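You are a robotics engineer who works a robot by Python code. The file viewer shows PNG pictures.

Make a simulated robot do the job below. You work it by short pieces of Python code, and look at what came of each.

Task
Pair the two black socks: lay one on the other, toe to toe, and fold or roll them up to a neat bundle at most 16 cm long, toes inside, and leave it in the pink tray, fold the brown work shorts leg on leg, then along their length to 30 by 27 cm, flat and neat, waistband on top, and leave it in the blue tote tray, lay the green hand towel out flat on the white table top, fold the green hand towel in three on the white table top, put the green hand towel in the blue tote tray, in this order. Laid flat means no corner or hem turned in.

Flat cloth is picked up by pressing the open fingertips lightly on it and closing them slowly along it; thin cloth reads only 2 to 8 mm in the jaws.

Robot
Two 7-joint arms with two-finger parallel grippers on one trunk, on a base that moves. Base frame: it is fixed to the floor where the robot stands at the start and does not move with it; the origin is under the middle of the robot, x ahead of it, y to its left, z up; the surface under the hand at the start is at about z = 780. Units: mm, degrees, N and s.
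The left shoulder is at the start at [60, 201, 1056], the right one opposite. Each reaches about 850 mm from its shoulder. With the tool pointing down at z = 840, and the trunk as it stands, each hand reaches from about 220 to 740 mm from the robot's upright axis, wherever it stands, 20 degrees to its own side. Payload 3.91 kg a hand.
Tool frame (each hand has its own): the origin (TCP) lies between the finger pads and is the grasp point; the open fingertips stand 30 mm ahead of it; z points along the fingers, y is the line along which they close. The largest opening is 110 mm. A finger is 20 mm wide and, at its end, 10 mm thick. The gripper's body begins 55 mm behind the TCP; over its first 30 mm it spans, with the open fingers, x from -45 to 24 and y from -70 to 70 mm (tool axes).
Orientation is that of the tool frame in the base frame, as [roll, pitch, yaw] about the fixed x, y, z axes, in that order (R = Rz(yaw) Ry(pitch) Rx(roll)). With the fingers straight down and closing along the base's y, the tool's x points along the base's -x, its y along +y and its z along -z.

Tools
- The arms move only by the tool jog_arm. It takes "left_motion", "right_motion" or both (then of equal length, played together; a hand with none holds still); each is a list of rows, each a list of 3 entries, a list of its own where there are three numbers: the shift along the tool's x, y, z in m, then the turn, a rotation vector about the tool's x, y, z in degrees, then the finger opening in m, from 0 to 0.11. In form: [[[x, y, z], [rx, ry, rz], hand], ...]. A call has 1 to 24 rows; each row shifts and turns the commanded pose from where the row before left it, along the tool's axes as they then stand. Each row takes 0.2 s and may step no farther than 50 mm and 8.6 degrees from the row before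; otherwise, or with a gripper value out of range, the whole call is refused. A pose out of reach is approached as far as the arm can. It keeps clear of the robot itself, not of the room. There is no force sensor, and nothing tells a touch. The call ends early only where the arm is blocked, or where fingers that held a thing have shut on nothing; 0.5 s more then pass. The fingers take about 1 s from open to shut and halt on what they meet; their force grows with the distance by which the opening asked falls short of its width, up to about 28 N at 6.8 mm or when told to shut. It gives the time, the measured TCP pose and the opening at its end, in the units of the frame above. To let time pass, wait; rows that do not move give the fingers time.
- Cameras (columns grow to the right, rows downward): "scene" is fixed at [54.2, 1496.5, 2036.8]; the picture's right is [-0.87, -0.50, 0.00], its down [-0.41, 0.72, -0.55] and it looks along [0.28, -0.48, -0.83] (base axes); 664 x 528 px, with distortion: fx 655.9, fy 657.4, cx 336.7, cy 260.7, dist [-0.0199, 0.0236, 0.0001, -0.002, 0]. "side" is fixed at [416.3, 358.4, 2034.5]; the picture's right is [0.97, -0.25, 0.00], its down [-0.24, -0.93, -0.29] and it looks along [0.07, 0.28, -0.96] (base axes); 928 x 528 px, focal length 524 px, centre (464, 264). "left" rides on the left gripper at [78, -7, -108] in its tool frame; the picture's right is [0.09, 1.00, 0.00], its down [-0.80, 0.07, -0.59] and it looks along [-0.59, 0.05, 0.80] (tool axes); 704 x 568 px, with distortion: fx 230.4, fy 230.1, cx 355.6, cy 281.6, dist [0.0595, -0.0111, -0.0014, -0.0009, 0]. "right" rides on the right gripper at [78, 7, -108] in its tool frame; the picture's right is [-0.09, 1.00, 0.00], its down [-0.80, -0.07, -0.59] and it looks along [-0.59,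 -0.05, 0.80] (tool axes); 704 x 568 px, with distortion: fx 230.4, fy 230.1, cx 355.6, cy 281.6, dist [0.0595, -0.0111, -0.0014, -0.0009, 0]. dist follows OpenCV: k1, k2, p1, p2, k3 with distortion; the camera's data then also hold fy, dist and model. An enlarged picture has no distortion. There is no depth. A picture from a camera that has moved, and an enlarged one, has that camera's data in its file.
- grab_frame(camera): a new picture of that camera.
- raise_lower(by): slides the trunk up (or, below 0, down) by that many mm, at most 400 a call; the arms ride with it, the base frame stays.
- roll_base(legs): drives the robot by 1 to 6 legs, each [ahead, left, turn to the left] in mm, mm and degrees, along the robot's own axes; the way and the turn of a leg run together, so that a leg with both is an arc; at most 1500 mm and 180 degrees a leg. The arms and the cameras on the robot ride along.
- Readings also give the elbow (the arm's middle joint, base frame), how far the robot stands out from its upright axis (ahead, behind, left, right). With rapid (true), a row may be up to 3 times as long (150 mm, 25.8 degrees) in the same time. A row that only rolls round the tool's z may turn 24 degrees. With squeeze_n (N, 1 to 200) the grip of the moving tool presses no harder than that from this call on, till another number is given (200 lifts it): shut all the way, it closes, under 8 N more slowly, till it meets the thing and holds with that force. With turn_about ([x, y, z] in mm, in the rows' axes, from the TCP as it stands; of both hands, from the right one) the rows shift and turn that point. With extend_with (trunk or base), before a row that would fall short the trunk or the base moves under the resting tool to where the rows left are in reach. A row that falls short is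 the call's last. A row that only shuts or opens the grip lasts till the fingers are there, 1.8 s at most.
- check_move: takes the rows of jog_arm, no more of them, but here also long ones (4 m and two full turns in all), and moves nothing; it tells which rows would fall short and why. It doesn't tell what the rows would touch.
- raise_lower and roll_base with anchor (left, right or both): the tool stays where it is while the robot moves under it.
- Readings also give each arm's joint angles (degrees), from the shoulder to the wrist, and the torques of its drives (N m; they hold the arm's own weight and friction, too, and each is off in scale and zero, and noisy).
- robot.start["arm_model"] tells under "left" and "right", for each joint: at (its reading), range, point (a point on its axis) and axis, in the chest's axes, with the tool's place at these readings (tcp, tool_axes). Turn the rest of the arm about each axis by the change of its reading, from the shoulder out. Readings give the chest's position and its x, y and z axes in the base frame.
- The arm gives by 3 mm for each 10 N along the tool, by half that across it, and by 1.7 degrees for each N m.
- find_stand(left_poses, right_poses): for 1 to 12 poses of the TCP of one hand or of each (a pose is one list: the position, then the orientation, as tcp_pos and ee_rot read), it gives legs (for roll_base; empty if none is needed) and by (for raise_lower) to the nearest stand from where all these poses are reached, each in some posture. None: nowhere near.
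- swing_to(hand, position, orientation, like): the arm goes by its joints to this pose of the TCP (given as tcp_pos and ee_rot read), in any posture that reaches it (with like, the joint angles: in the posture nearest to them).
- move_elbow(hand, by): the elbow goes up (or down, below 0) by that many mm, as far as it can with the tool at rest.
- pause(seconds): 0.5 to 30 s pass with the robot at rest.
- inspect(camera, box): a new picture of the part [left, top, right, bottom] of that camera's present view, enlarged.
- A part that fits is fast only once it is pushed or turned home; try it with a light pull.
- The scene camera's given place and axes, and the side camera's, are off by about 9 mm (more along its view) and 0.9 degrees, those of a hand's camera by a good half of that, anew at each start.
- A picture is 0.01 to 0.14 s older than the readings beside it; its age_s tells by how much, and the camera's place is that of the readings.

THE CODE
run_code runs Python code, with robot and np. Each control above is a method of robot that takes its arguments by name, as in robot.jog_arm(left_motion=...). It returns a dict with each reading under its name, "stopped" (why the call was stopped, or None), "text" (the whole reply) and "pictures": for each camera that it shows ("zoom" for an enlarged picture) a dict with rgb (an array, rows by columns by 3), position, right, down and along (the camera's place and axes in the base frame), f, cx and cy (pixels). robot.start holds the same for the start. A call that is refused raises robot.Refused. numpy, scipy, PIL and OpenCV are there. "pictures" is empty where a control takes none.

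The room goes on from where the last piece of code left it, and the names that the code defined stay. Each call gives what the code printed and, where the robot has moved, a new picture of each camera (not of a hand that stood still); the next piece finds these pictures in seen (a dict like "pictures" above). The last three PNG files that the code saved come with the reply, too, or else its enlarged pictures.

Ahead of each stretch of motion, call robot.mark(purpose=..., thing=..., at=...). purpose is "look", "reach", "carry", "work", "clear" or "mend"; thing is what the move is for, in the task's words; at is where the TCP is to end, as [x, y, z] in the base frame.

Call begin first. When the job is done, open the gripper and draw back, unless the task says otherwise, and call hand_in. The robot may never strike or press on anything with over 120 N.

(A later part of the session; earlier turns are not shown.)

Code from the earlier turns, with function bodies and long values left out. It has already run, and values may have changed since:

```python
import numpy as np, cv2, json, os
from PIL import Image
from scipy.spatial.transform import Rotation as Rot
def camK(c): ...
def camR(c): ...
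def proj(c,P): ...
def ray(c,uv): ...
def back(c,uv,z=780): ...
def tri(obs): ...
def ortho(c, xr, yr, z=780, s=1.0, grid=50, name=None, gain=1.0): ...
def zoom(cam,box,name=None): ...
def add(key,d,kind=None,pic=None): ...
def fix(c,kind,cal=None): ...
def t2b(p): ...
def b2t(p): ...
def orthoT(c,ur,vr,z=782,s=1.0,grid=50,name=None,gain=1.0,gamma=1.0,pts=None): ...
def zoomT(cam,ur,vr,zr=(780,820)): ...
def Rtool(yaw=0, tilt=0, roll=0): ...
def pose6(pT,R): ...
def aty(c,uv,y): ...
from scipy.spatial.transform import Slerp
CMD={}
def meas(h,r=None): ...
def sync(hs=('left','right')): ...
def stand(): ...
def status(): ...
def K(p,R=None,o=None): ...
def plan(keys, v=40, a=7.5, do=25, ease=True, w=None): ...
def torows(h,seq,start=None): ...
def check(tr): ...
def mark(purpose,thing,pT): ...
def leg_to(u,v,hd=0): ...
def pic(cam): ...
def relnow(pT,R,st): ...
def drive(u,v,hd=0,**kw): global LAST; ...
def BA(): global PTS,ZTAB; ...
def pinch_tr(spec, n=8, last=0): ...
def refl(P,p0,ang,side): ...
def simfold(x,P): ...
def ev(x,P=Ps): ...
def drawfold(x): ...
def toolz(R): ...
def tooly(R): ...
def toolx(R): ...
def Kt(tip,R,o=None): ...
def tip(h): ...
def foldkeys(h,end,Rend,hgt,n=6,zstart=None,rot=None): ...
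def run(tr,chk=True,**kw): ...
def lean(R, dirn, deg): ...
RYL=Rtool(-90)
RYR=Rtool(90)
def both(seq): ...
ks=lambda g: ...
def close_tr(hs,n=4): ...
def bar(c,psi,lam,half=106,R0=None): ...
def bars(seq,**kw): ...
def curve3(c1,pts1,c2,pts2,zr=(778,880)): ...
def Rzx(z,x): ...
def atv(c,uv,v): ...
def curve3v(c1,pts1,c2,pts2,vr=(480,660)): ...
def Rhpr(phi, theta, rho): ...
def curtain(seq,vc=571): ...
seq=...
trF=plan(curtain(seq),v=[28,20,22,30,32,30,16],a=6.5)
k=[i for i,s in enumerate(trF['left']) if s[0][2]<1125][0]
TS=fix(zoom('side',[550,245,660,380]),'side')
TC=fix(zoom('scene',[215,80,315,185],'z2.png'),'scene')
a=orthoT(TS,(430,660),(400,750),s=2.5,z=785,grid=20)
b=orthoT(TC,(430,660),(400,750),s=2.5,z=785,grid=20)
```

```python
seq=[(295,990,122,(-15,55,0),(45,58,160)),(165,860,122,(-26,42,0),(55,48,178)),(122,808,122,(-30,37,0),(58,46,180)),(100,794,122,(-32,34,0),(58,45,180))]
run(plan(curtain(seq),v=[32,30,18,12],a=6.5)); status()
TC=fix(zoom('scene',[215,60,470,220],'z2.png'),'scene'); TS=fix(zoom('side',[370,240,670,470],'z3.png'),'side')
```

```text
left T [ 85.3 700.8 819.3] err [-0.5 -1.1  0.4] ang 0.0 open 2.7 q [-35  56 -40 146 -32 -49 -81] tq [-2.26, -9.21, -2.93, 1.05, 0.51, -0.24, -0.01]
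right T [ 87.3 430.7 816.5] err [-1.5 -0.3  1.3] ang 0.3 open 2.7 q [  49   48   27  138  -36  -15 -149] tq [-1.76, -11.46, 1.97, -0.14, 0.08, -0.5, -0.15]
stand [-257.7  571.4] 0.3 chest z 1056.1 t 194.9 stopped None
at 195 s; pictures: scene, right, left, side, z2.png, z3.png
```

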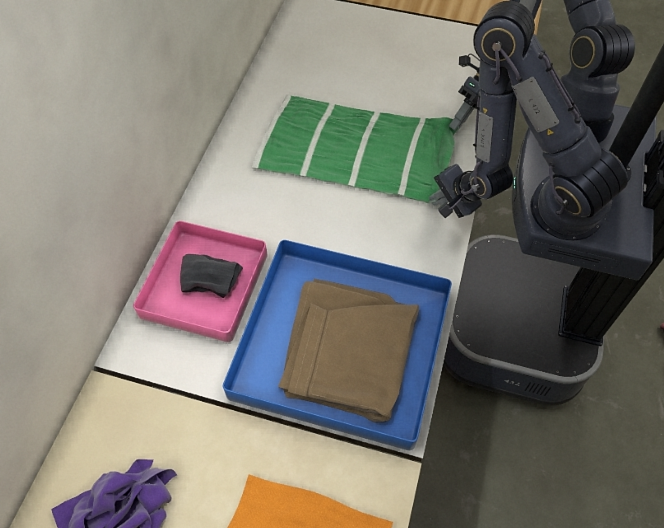

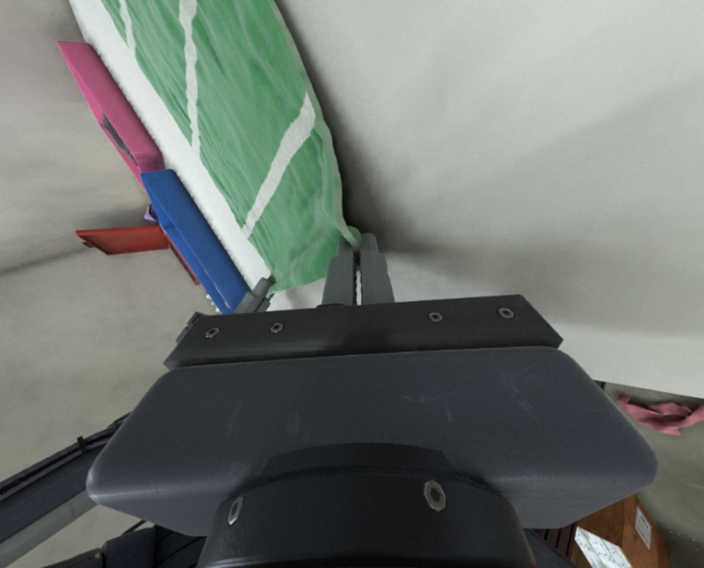

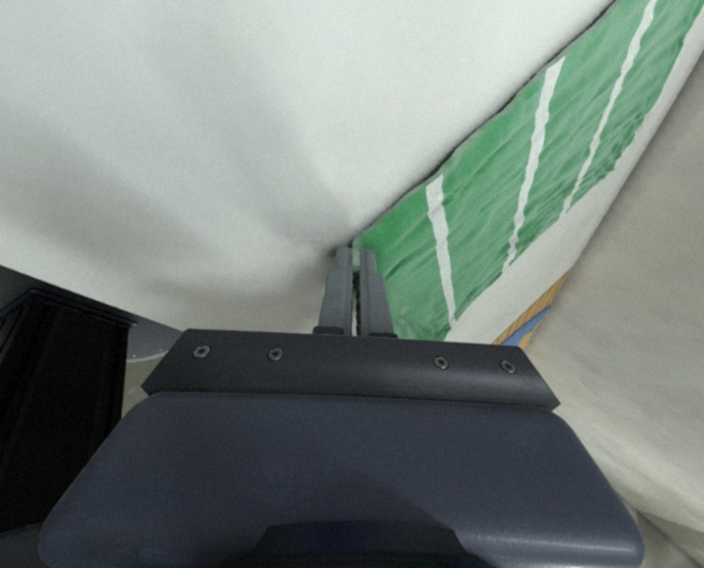

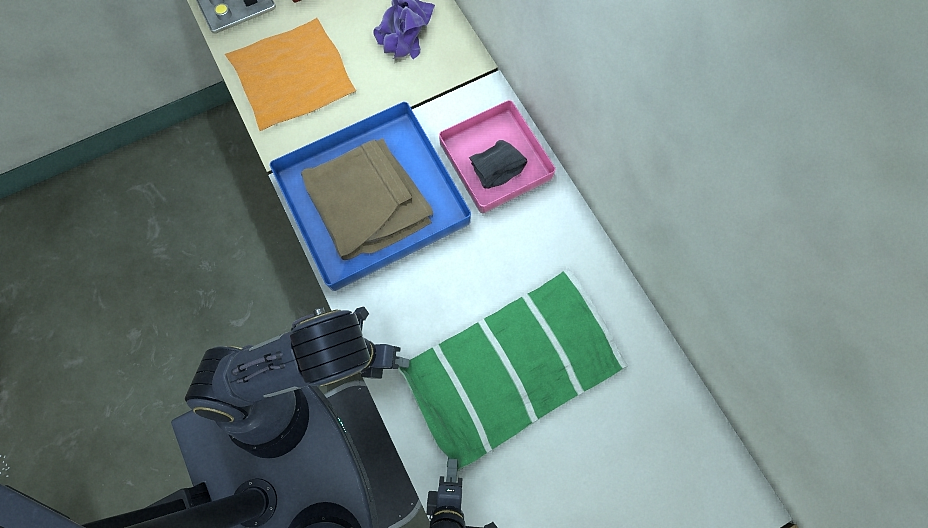

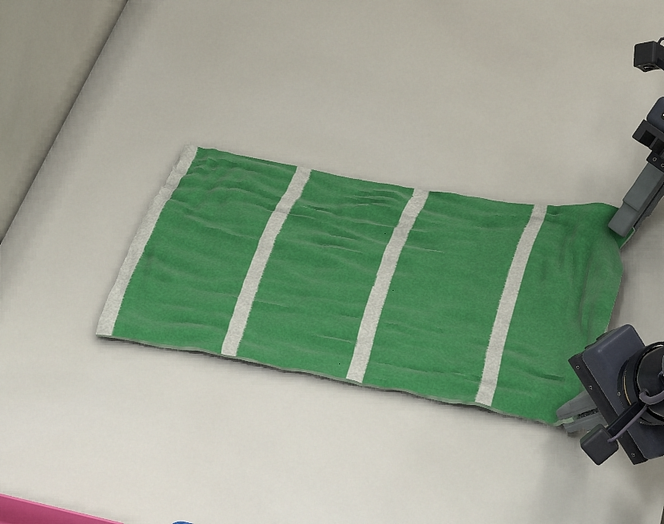

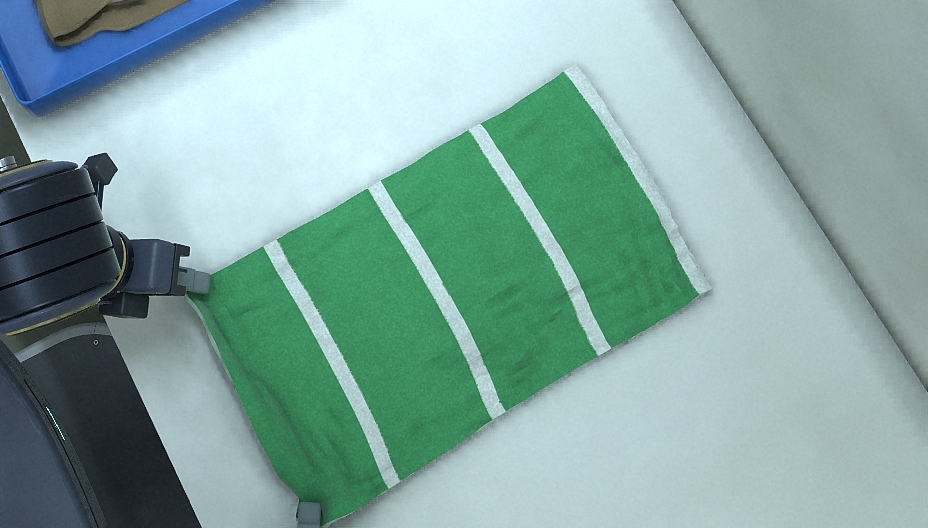

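```python
mark('clear','green hand towel',[200,700,940])
KS={}
for h,out,Ra,Rb_,end in(('left',[-12,28,0],Rhpr(-36,26,0),Rtool(-90,8),[200,700,910]),('right',[-16,-28,0],Rhpr(58,40,180),Rtool(90,8),[200,445,910])):
    R=CMD[h][1]; y=tooly(R); y=y if y[2]>0 else -y
    t1=tip(h)+y*9
    Rm=Slerp([0,1],Rot.from_matrix([Ra,Rb_]))(0.4).as_matrix()
    KS[h]=[Kt(t1,R,22),Kt(t1+out,Ra),Kt(t1+np.array(out)*0.8+[10,0,50],Rm,35),Kt(end,Rb_,56)]
run(plan(KS,v=[6,14,25,38],do=12,a=7.5)); LAST=robot.pause(seconds=1.5); status()
TC=fix(zoom('scene',[215,60,470,220],'z2.png'),'scene'); TS=fix(zoom('side',[370,240,670,490]),'side')
a=orthoT(TS,(40,620),(400,760),s=1.7,z=784,grid=20); b=orthoT(TC,(40,620),(400,760),s=1.7,z=784,grid=20)
Image.fromarray(np.hstack([a,b])).save('o1.png')
```

```text
left T [194.6 700.4 940.1] err [-1.2  0.4  0.4] ang 0.1 open 56.7 q [-24  30 -11 109 -25  41 -58] tq [-4.17, -10.41, 0.02, -5.3, -0.06, -0.19, 0.01]
right T [195.  444.9 940.7] err [-0.9 -0.1  1. ] ang 0.2 open 56.7 q [-56  43 -55 109  20  40 -95] tq [-3.28, -7.89, -1.96, -5.1, 0.14, -0.09, -0.11]
stand [-257.6  571.4] 0.3 chest z 1055.6 t 200.6 stopped None
at 201 s; pictures: scene, right, left, side, z2.png, o1.png
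```

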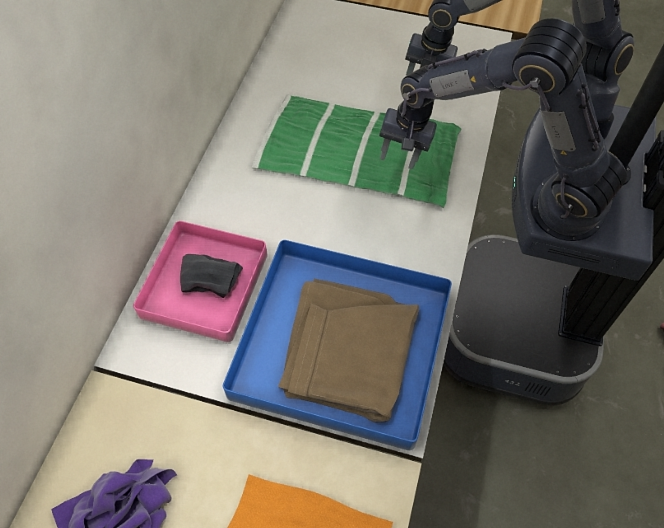

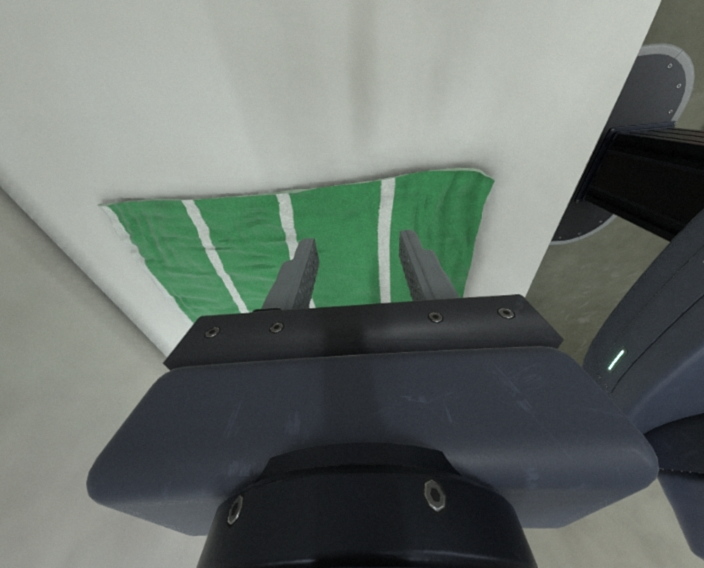

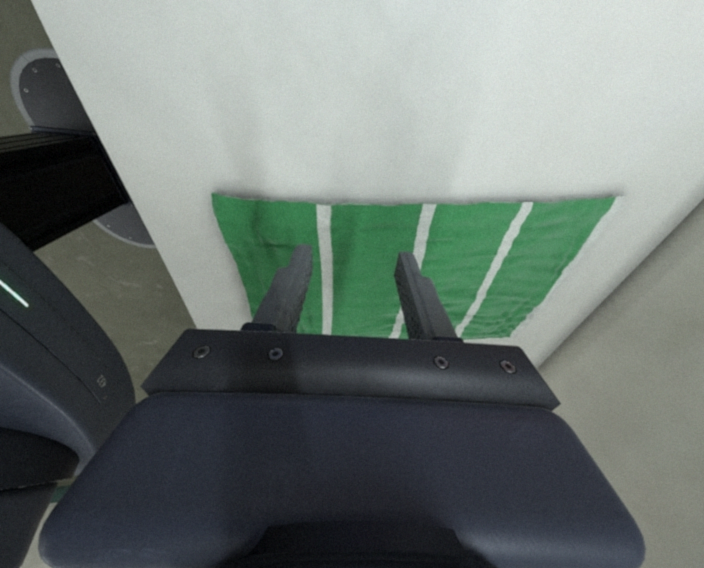

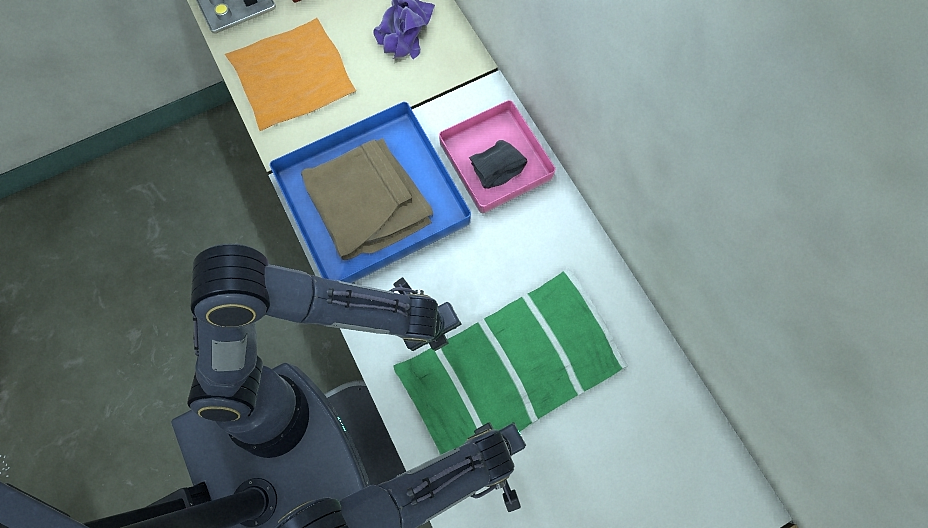

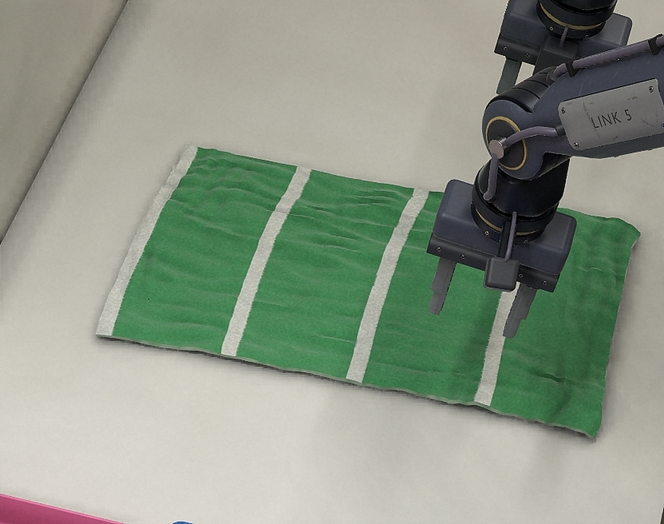

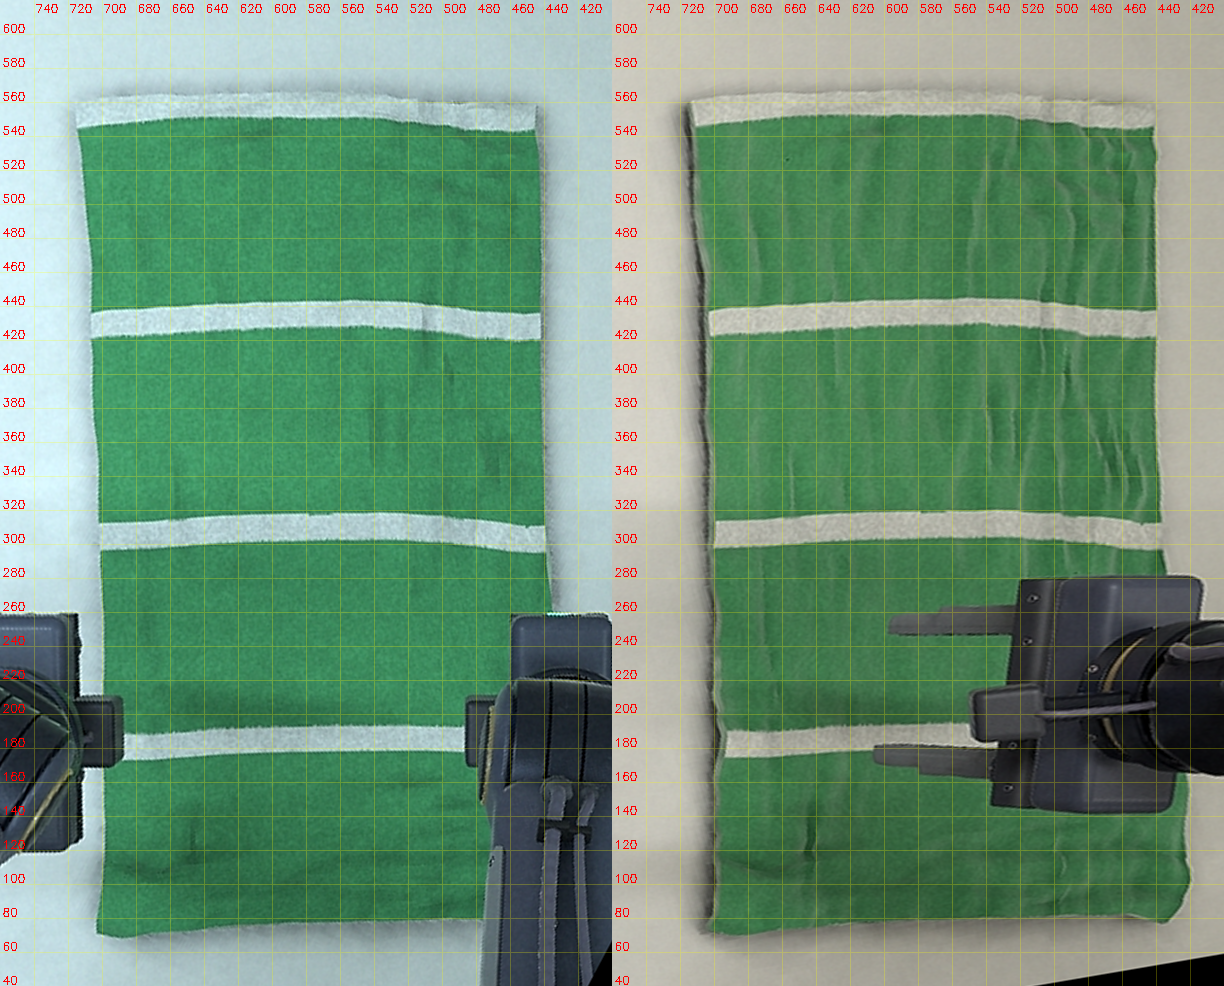

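```python
cr=fix(zoom('right',[400,140,540,250],'z1.png'),'right'); cl=fix(zoom('left',[180,165,330,275],'z2.png'),'left'); zoom('scene',[425,110,485,160],'z3.png');
```

```text
at 201 s; pictures: z1.png, z2.png, z3.png
```

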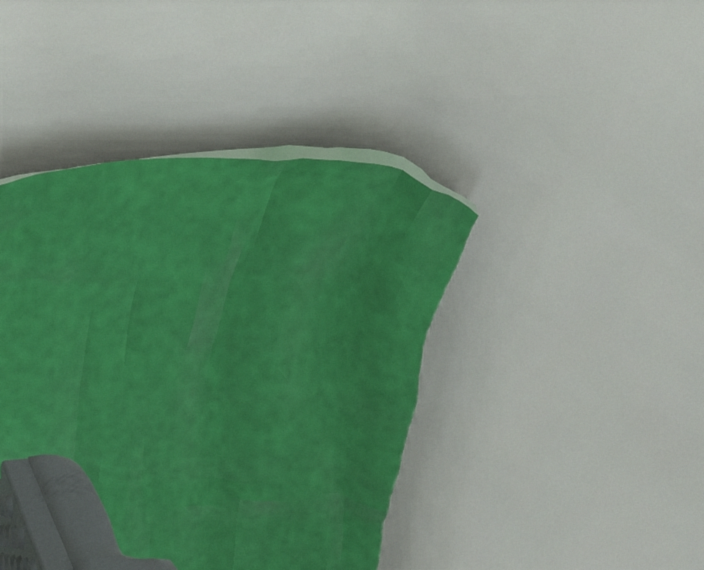

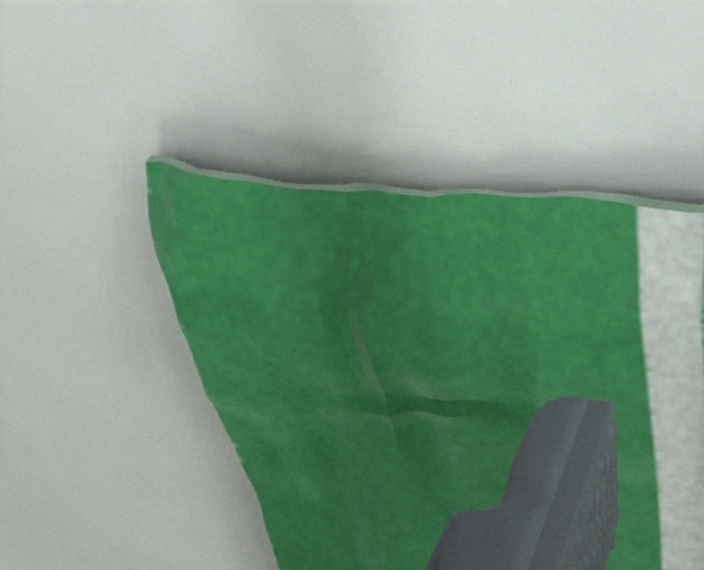

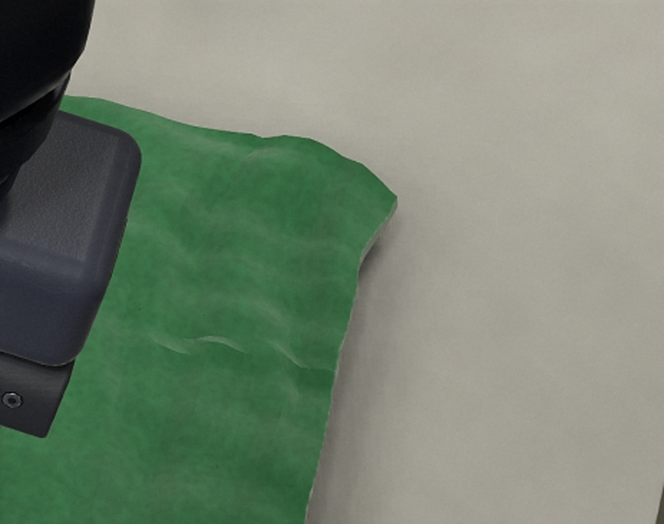

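```python
pL=np.array([231,683,0.]); pR=np.array([235,453,0.])
mark('reach','green hand towel',pL+[0,0,810.5])
ks=lambda g,R:[Kt(g+[0,0,818],R,50),Kt(g+[0,0,792],R),Kt(g+[0,0,780.5],R)]
run(plan({'left':ks(pL,RYL),'right':ks(pR,RYR)},v=[40,24,10])); status()
run(close_tr(['left','right'],n=3)); status()
def two(seq):
    return {'left':[Kt([u-2,pL[1],z],Rtool(-90,t)) for u,z,t in seq],'right':[Kt([u+2,pR[1],z],Rtool(90,t)) for u,z,t in seq]}
ok=min(LAST['left_opening'],LAST['right_opening'])>3.5
if ok:
    mark('work','green hand towel',[400,683,965])
    run(plan(two([(243,825,3),(315,905,16),(415,938,30)]),v=[20,28,24])); status()
cl=fix(zoom('left',[150,60,600,340],'z1.png'),'left'); TC=fix(zoom('scene',[230,40,430,210],'z2.png'),'scene'); cr=fix(zoom('right',[130,60,580,340],'z3.png'),'right')
```

```text
left T [229.9 683.2 813.4] err [-1.1  0.2  2.9] ang 0.2 open 50.2 q [-16  54  -9  96 -22  36 -60] tq [-3.67, -12.08, 0.04, -3.69, -0.06, -0.31, 0.05]
right T [234.1 452.3 813.8] err [-0.9 -0.7  3.3] ang 0.2 open 50.6 q [ -37   62  -41   96   27   37 -100] tq [-3.8, -11.5, -0.9, -3.48, 0.16, -0.15, -0.06]
stand [-257.7  571.4] 0.3 chest z 1056.6 t 202.1 stopped None
left T [230.8 683.4 813.4] err [-0.2  0.4  2.9] ang 0.4 open 7.1 q [-16  54  -8  96 -22  36 -60] tq [-4.5, -11.69, -0.11, -2.75, 0.09, -0.22, 0.09]
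right T [234.8 452.4 813.8] err [-0.2 -0.6  3.3] ang 0.4 open 7.6 q [ -37   62  -41   96   27   37 -100] tq [-3.68, -10.29, -1.48, -2.23, 0.05, 0.22, 0.0]
stand [-257.7  571.4] 0.3 chest z 1056.3 t 209.5 stopped None
left T [397.  683.1 964.3] err [-1.   0.1  0.3] ang 0.3 open 4.0 q [-21  47 -12  79 -30  32 -58] tq [-5.58, -15.98, -0.53, -6.59, -0.26, -0.72, 0.09]
right T [401.2 451.8 965.2] err [-0.8 -1.2  1.2] ang 0.4 open 7.3 q [-39  56 -48  78  25  32 -97] tq [-5.96, -13.81, -2.58, -6.22, 0.16, -0.65, -0.08]
stand [-257.7  571.4] 0.3 chest z 1055.4 t 212.4 stopped None
at 213 s; pictures: scene, right, left, side, z1.png, z2.png, z3.png
```

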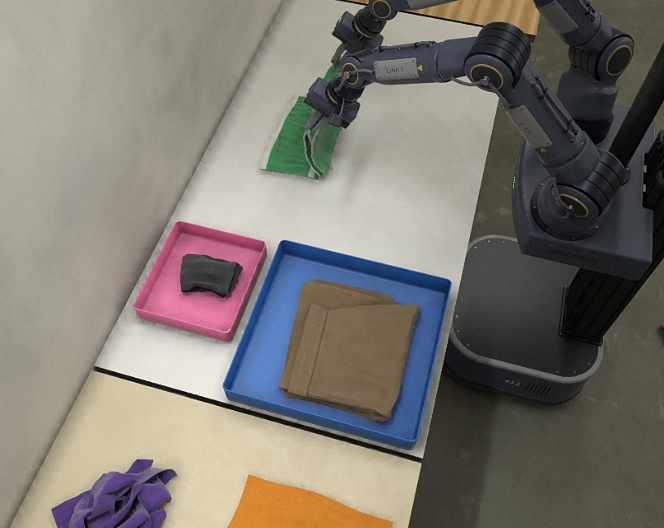

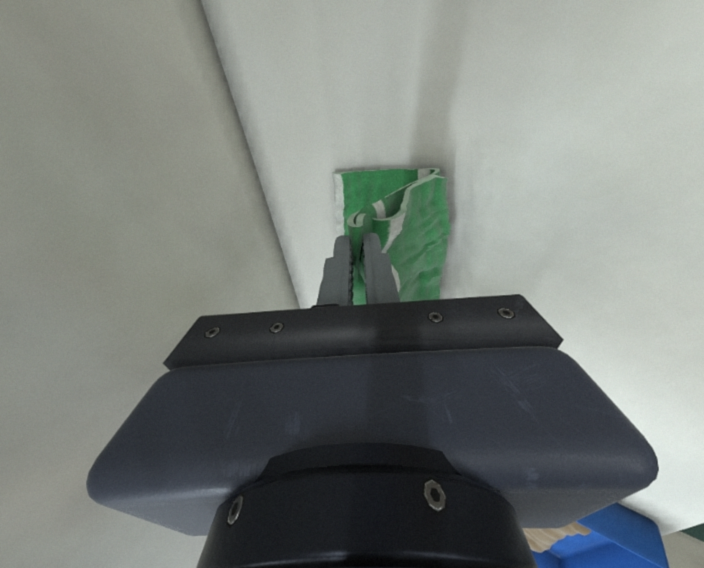

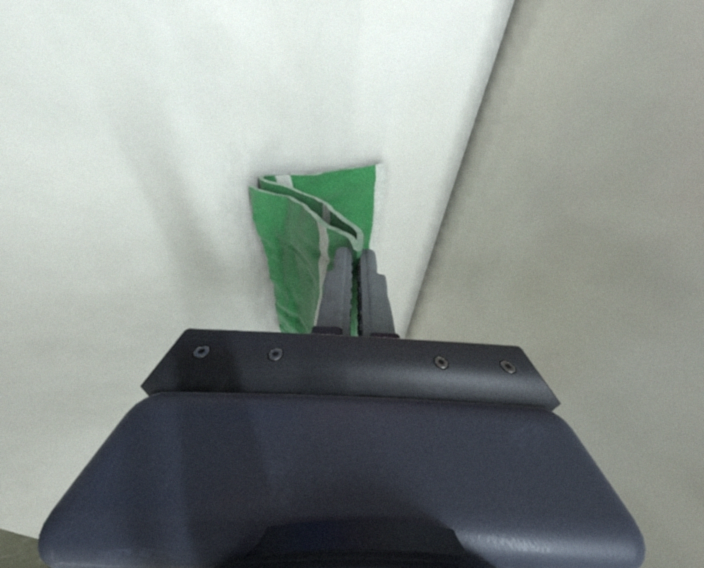

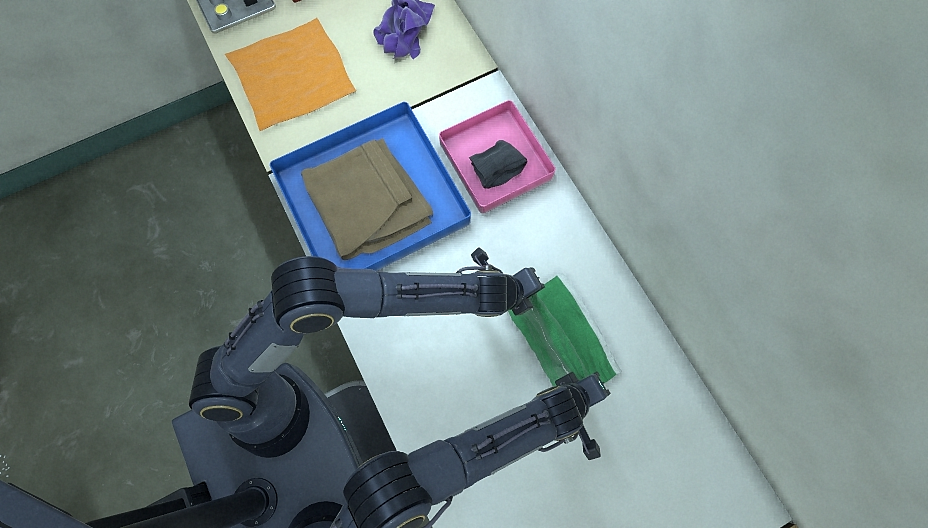

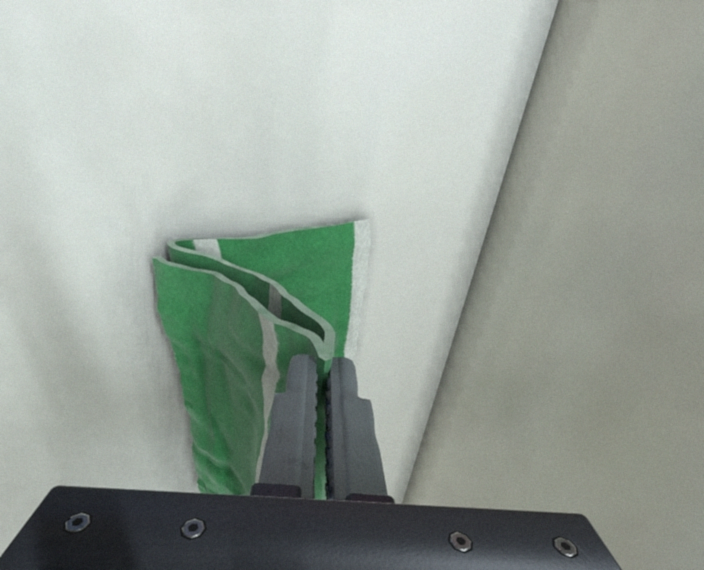

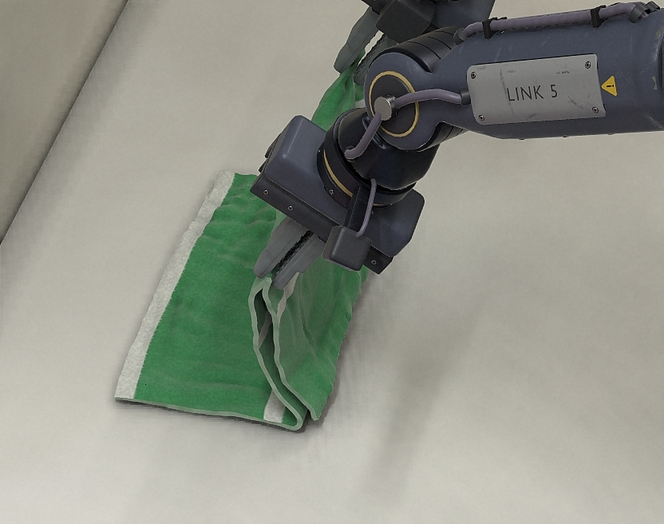

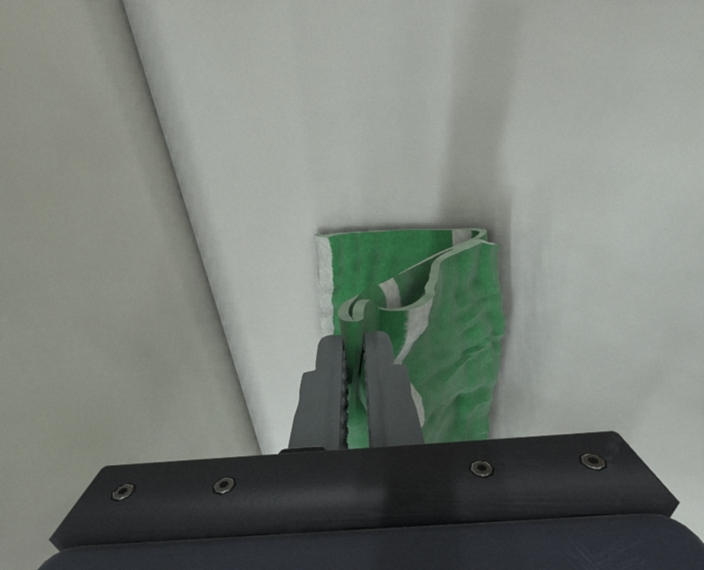

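```python
for n,o in dict(flapL=[(TC,(316,420)),(cl,(155,258))],footL=[(TC,(301,426)),(cl,(169,245))],apexL=[(TC,(258,281)),(cl,(328,357))],farL=[(TC,(115,398)),(cl,(369,221))]).items():
    X,e=tri(o); print(n,b2t(X).round(0),np.round(e,1))
print('flapR',[b2t(back(cr,(494,243),z)).round(0) for z in(785,795,805)],'mid',[b2t(back(cr,(505,335),z)).round(0) for z in(785,795,805)])
zoom('left',[315,215,400,310],'z1.png'); zoom('right',[315,205,400,300],'z2.png'); zoom('scene',[295,110,345,185],'z3.png');
```

```text
flapL [376. 693. 788.] [1.2 1.2]
footL [386. 700. 785.] [0.9 0.9]
apexL [421. 686. 927.] [0.7 0.7]
farL [541. 712. 784.] [1.2 1.2]
flapR [array([396., 442., 785.]), array([394., 440., 795.]), array([392., 437., 805.])] mid [array([380., 505., 785.]), array([378., 501., 795.]), array([377., 496., 805.])]
at 213 s; pictures: z1.png, z2.png, z3.png
```

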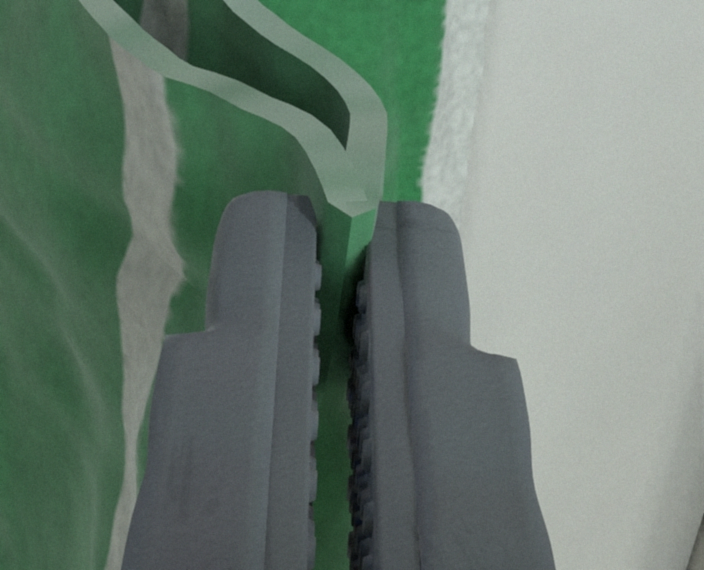

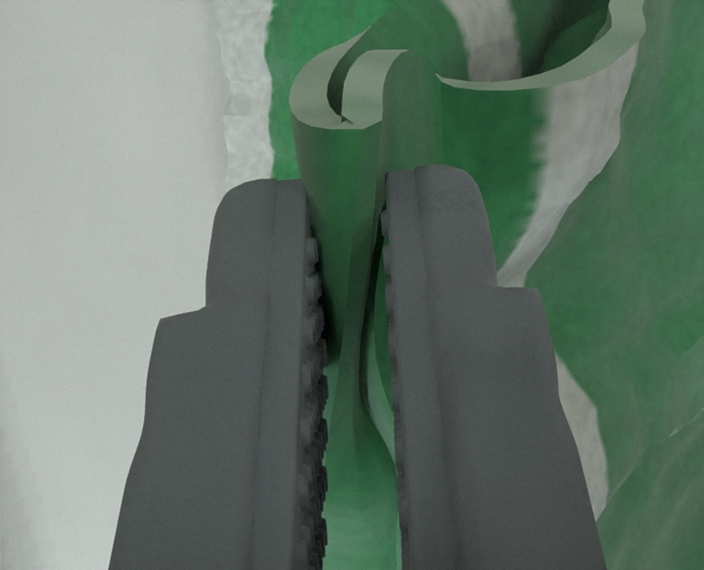

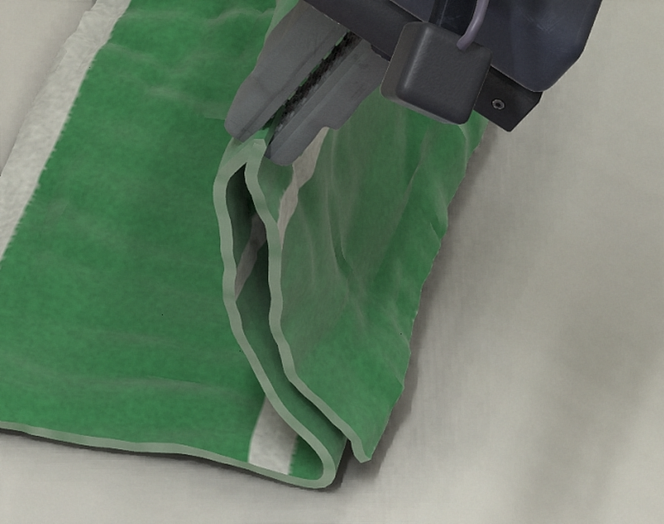

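```python
mark('work','green hand towel',[146,683,816])
run(plan(two([(380,947,35),(335,940,39),(298,920,40)]),v=[18,20,20])); status()
cl=fix(zoom('left',[150,60,600,340],'z1.png'),'left'); TC=fix(zoom('scene',[260,70,420,210],'z2.png'),'scene'); cr=fix(zoom('right',[130,60,580,340],'z3.png'),'right')
```

```text
left T [276.7 682.6 943.3] err [-0.  -0.4  0.3] ang 0.1 open 4.0 q [-54  45 -48 114 -40  -2 -32] tq [-3.47, -9.93, -2.59, -4.94, 0.08, -0.38, 0.1]
right T [279.6 452.4 944. ] err [-1.1 -0.6  1. ] ang 0.1 open 7.3 q [-50  43 -45 114  24  -2 -98] tq [-3.62, -8.97, -1.61, -5.24, 0.07, -0.66, -0.08]
stand [-257.7  571.4] 0.3 chest z 1055.4 t 215.8 stopped None
at 216 s; pictures: scene, right, left, side, z1.png, z2.png, z3.png
```

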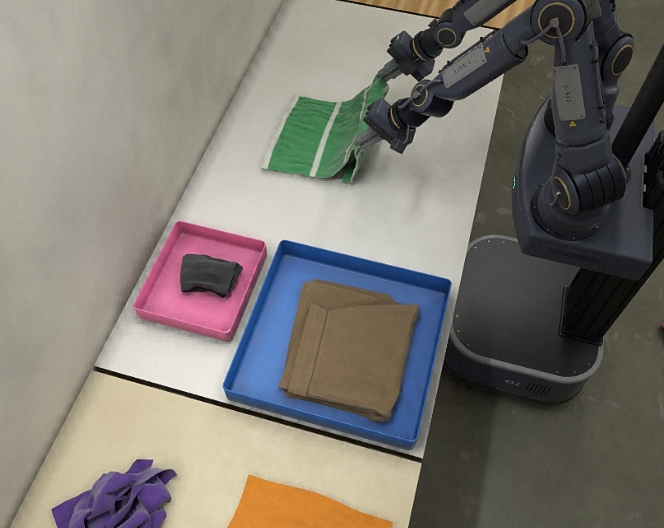

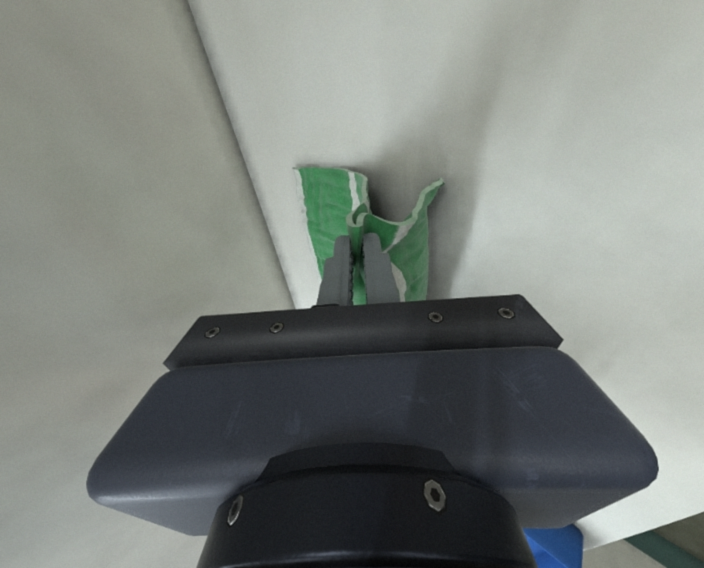

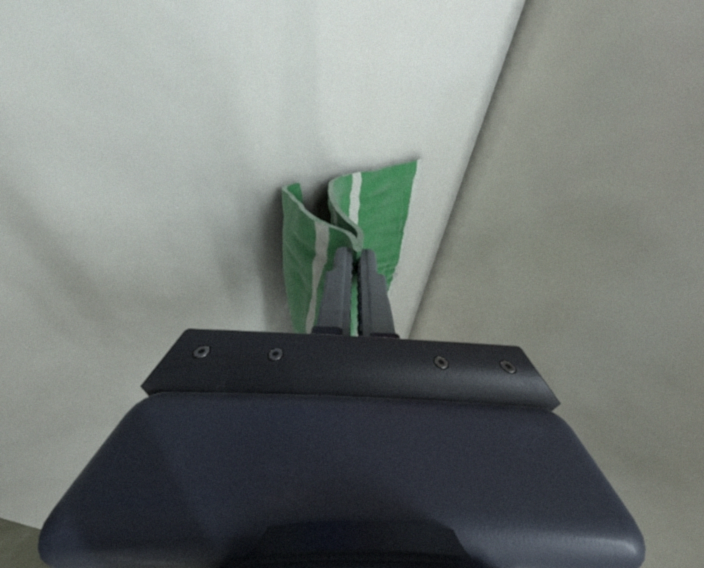

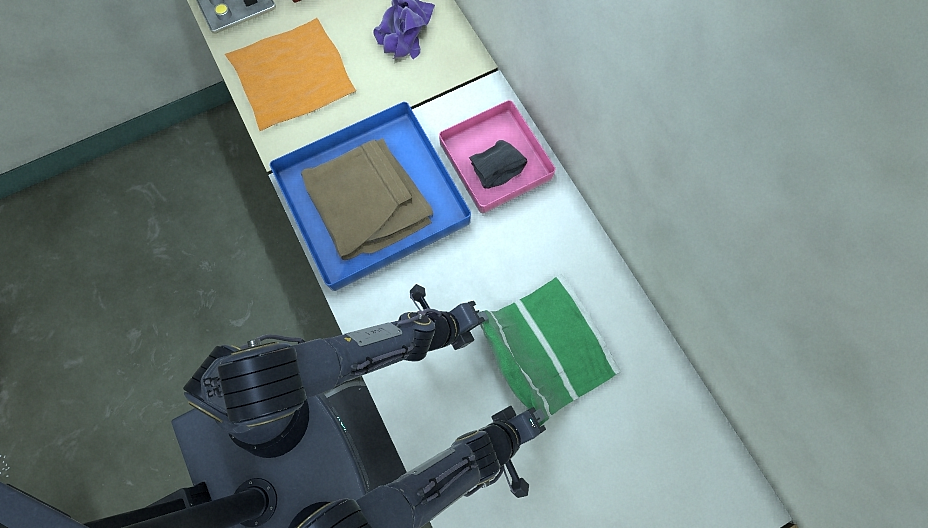

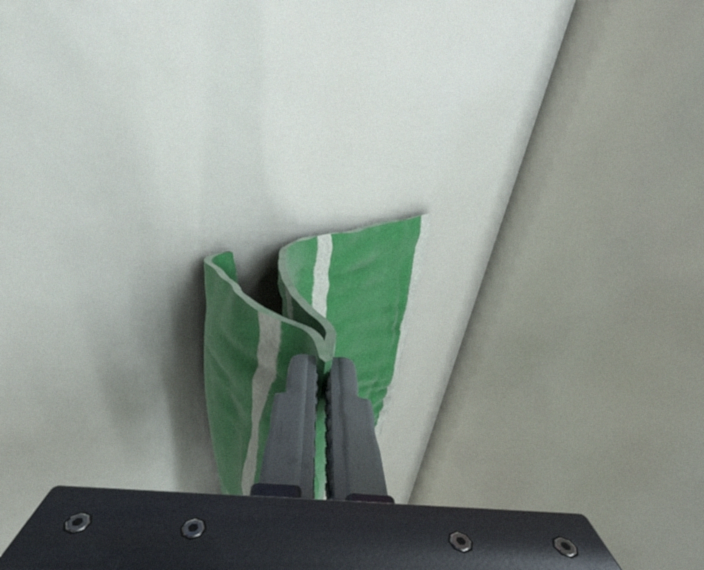

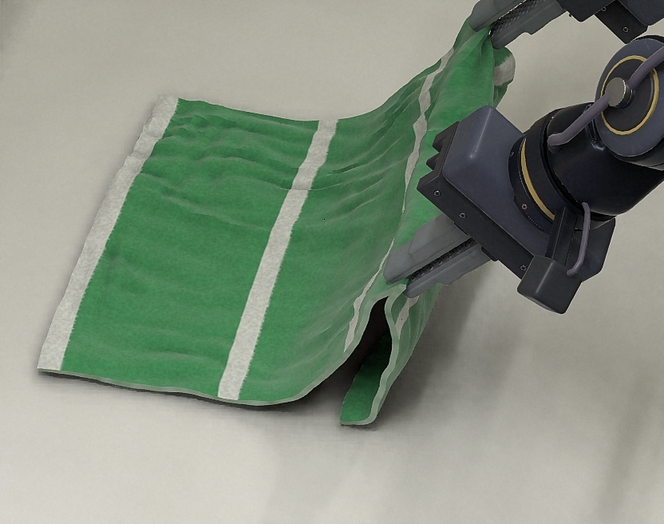

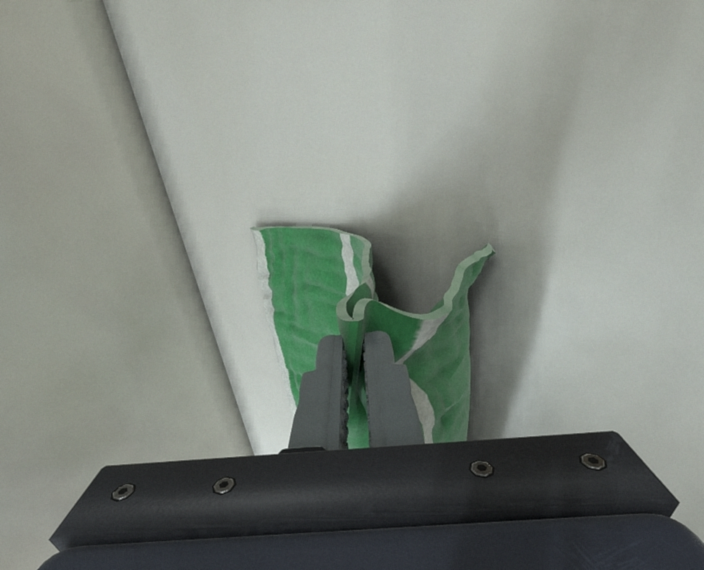

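```python
cr=fix(zoom('right',[380,150,480,280],'z1.png'),'right')
c0=fix(seen['right'],'right') if 'right' in seen else pic('right')
print([b2t(back(c0,uv,783)).round(0) for uv in [(443,182),(431,204),(429,240),(427,295)]])
print([atv(c0,uv,437).round(0) for uv in [(441,180),(428,189),(418,205),(403,222),(373,217)]])
```

```text
[array([300., 443., 783.]), array([310., 466., 783.]), array([307., 509., 783.]), array([301., 593., 783.])]
[array([296., 437., 800.]), array([294., 437., 830.]), array([283., 437., 869.]), array([276., 437., 901.]), array([299., 437., 902.])]
at 216 s; pictures: z1.png
```

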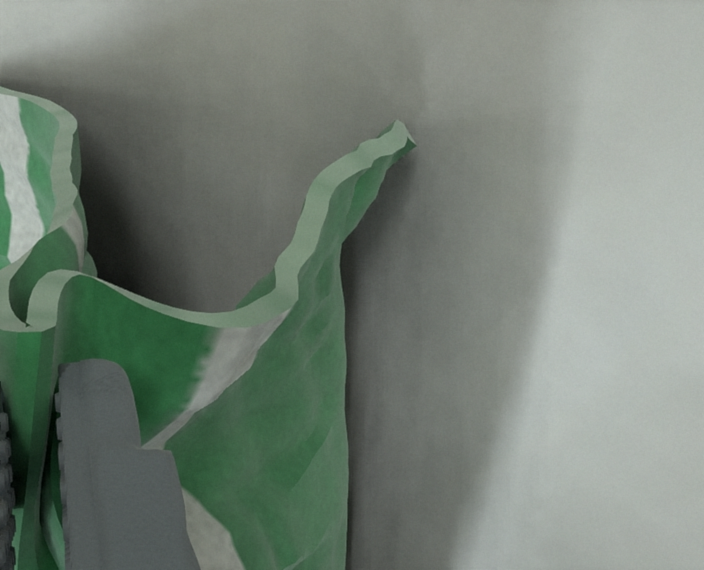

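```python
run(plan(two([(262,905,40),(215,862,40),(172,808,41),(158,794,41)]),v=[16,22,22,14])); status()
cl=fix(zoom('left',[200,100,560,340],'z1.png'),'left'); TC=fix(zoom('scene',[280,80,450,220],'z2.png'),'scene'); cr=fix(zoom('right',[160,100,520,340],'z3.png'),'right')
```

```text
left T [136.  682.9 816.6] err [-0.3 -0.1 -0. ] ang 0.2 open 4.0 q [-56  68 -40 139   7 -42 -57] tq [-2.83, -10.93, -3.03, 0.12, 0.36, -0.77, 0.03]
right T [139.4 452.5 817.6] err [-0.9 -0.5  1. ] ang 0.2 open 7.3 q [-37  58 -23 139  20 -47 -86] tq [-2.69, -8.9, -0.44, -0.92, 0.1, -0.7, -0.01]
stand [-257.7  571.4] 0.3 chest z 1055.7 t 219.5 stopped None
at 219 s; pictures: scene, right, left, side, z1.png, z2.png, z3.png
```

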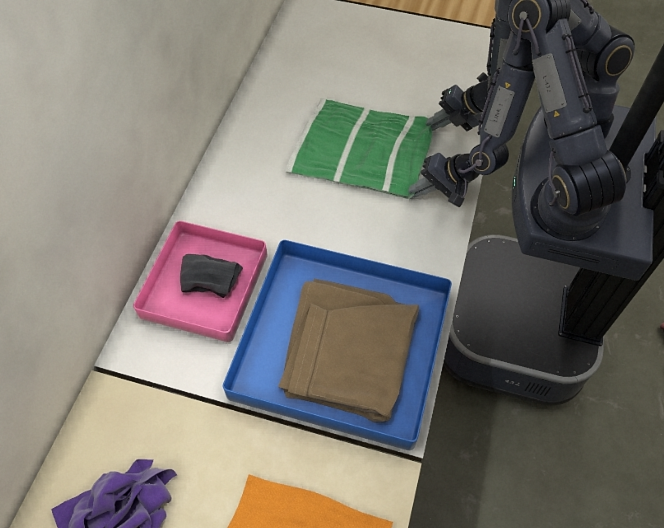

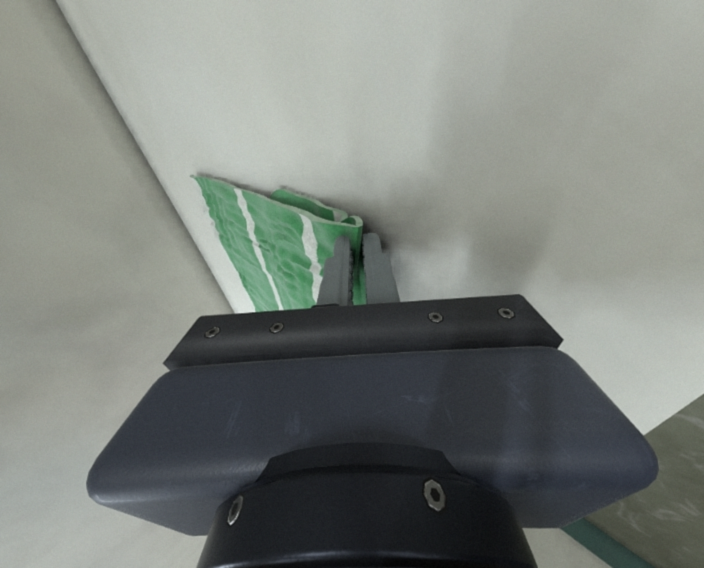

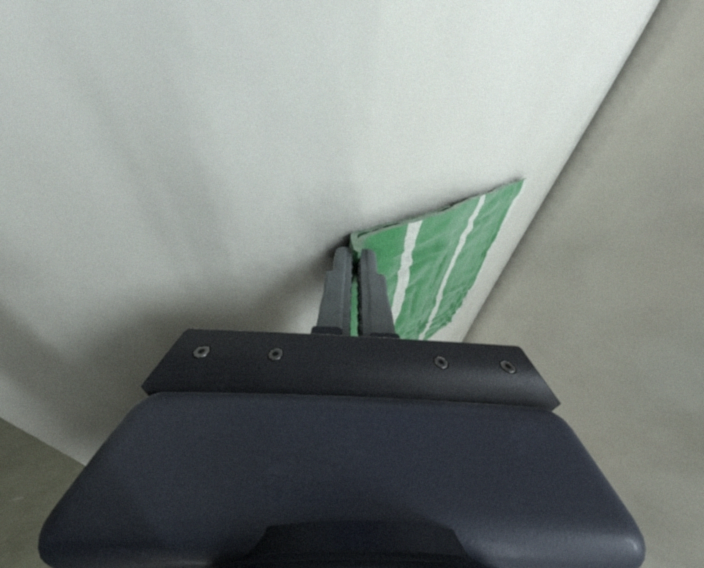

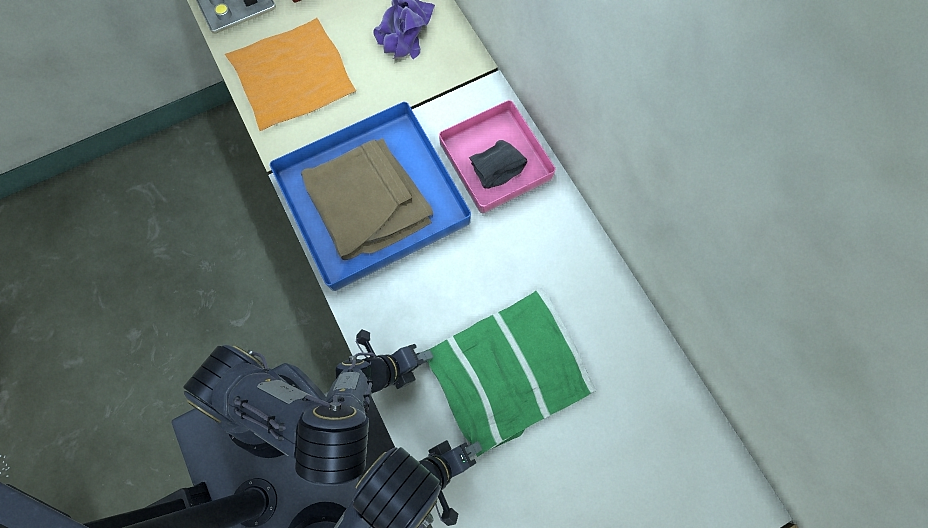

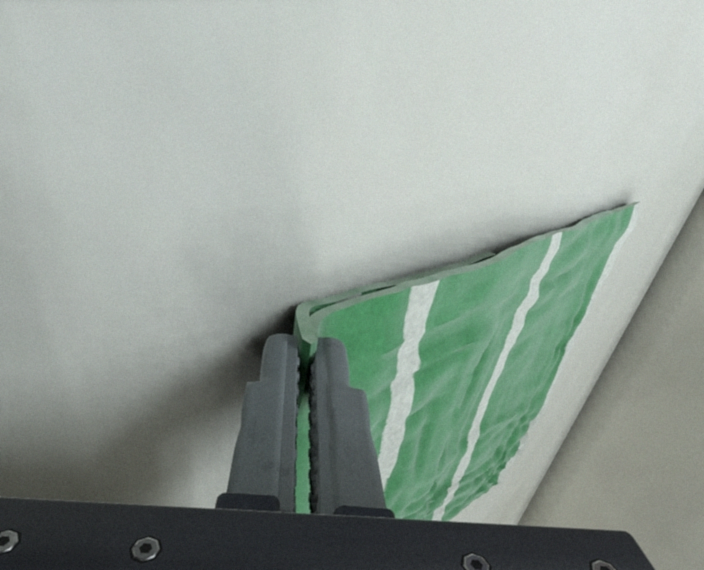

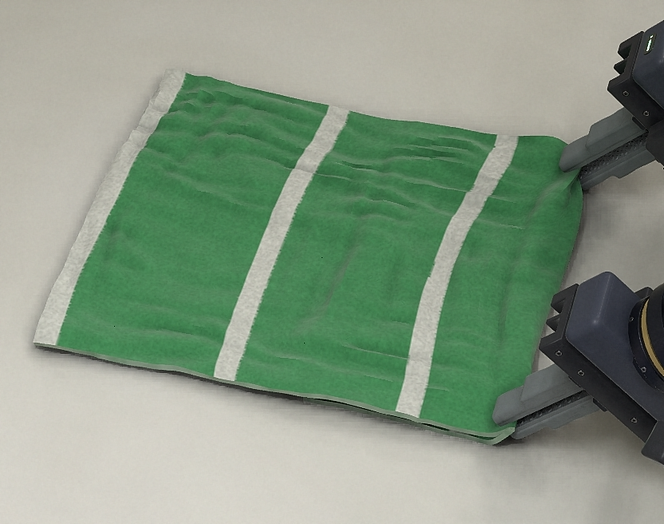

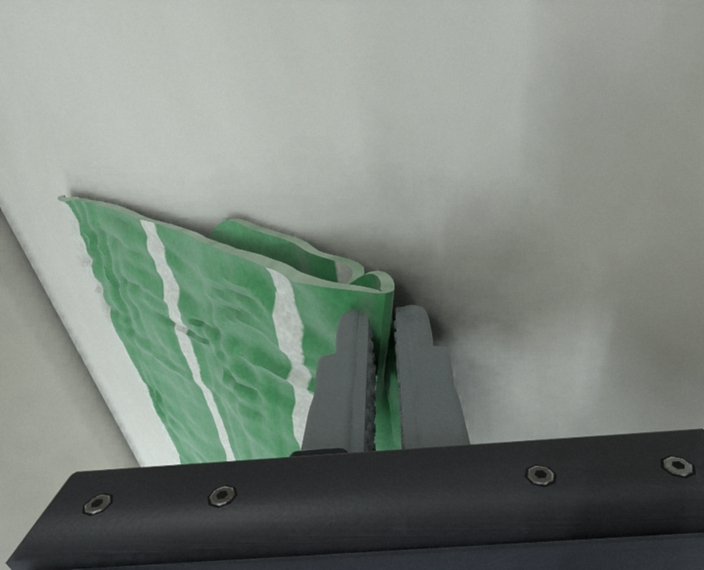

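```python
status()
cr=fix(zoom('right',[250,165,400,275],'z1.png'),'right'); cl=fix(zoom('left',[330,180,480,290],'z2.png'),'left'); TS=fix(zoom('side',[420,280,610,470]),'side')
a=orthoT(TS,(120,510),(400,740),s=2.2,z=786,grid=20); b=orthoT(pic('right'),(120,510),(400,740),s=2.2,z=784,grid=20)
Image.fromarray(np.hstack([a,b])).save('o1.png')
```

```text
left T [136.  682.9 816.6] err [-0.3 -0.1 -0. ] ang 0.2 open 4.0 q [-56  68 -40 139   7 -42 -57] tq [-2.83, -10.93, -3.03, 0.12, 0.36, -0.77, 0.03]
right T [139.4 452.5 817.6] err [-0.9 -0.5  1. ] ang 0.2 open 7.3 q [-37  58 -23 139  20 -47 -86] tq [-2.69, -8.9, -0.44, -0.92, 0.1, -0.7, -0.01]
stand [-257.7  571.4] 0.3 chest z 1055.7 t 219.5 stopped None
at 219 s; pictures: z1.png, z2.png, o1.png
```

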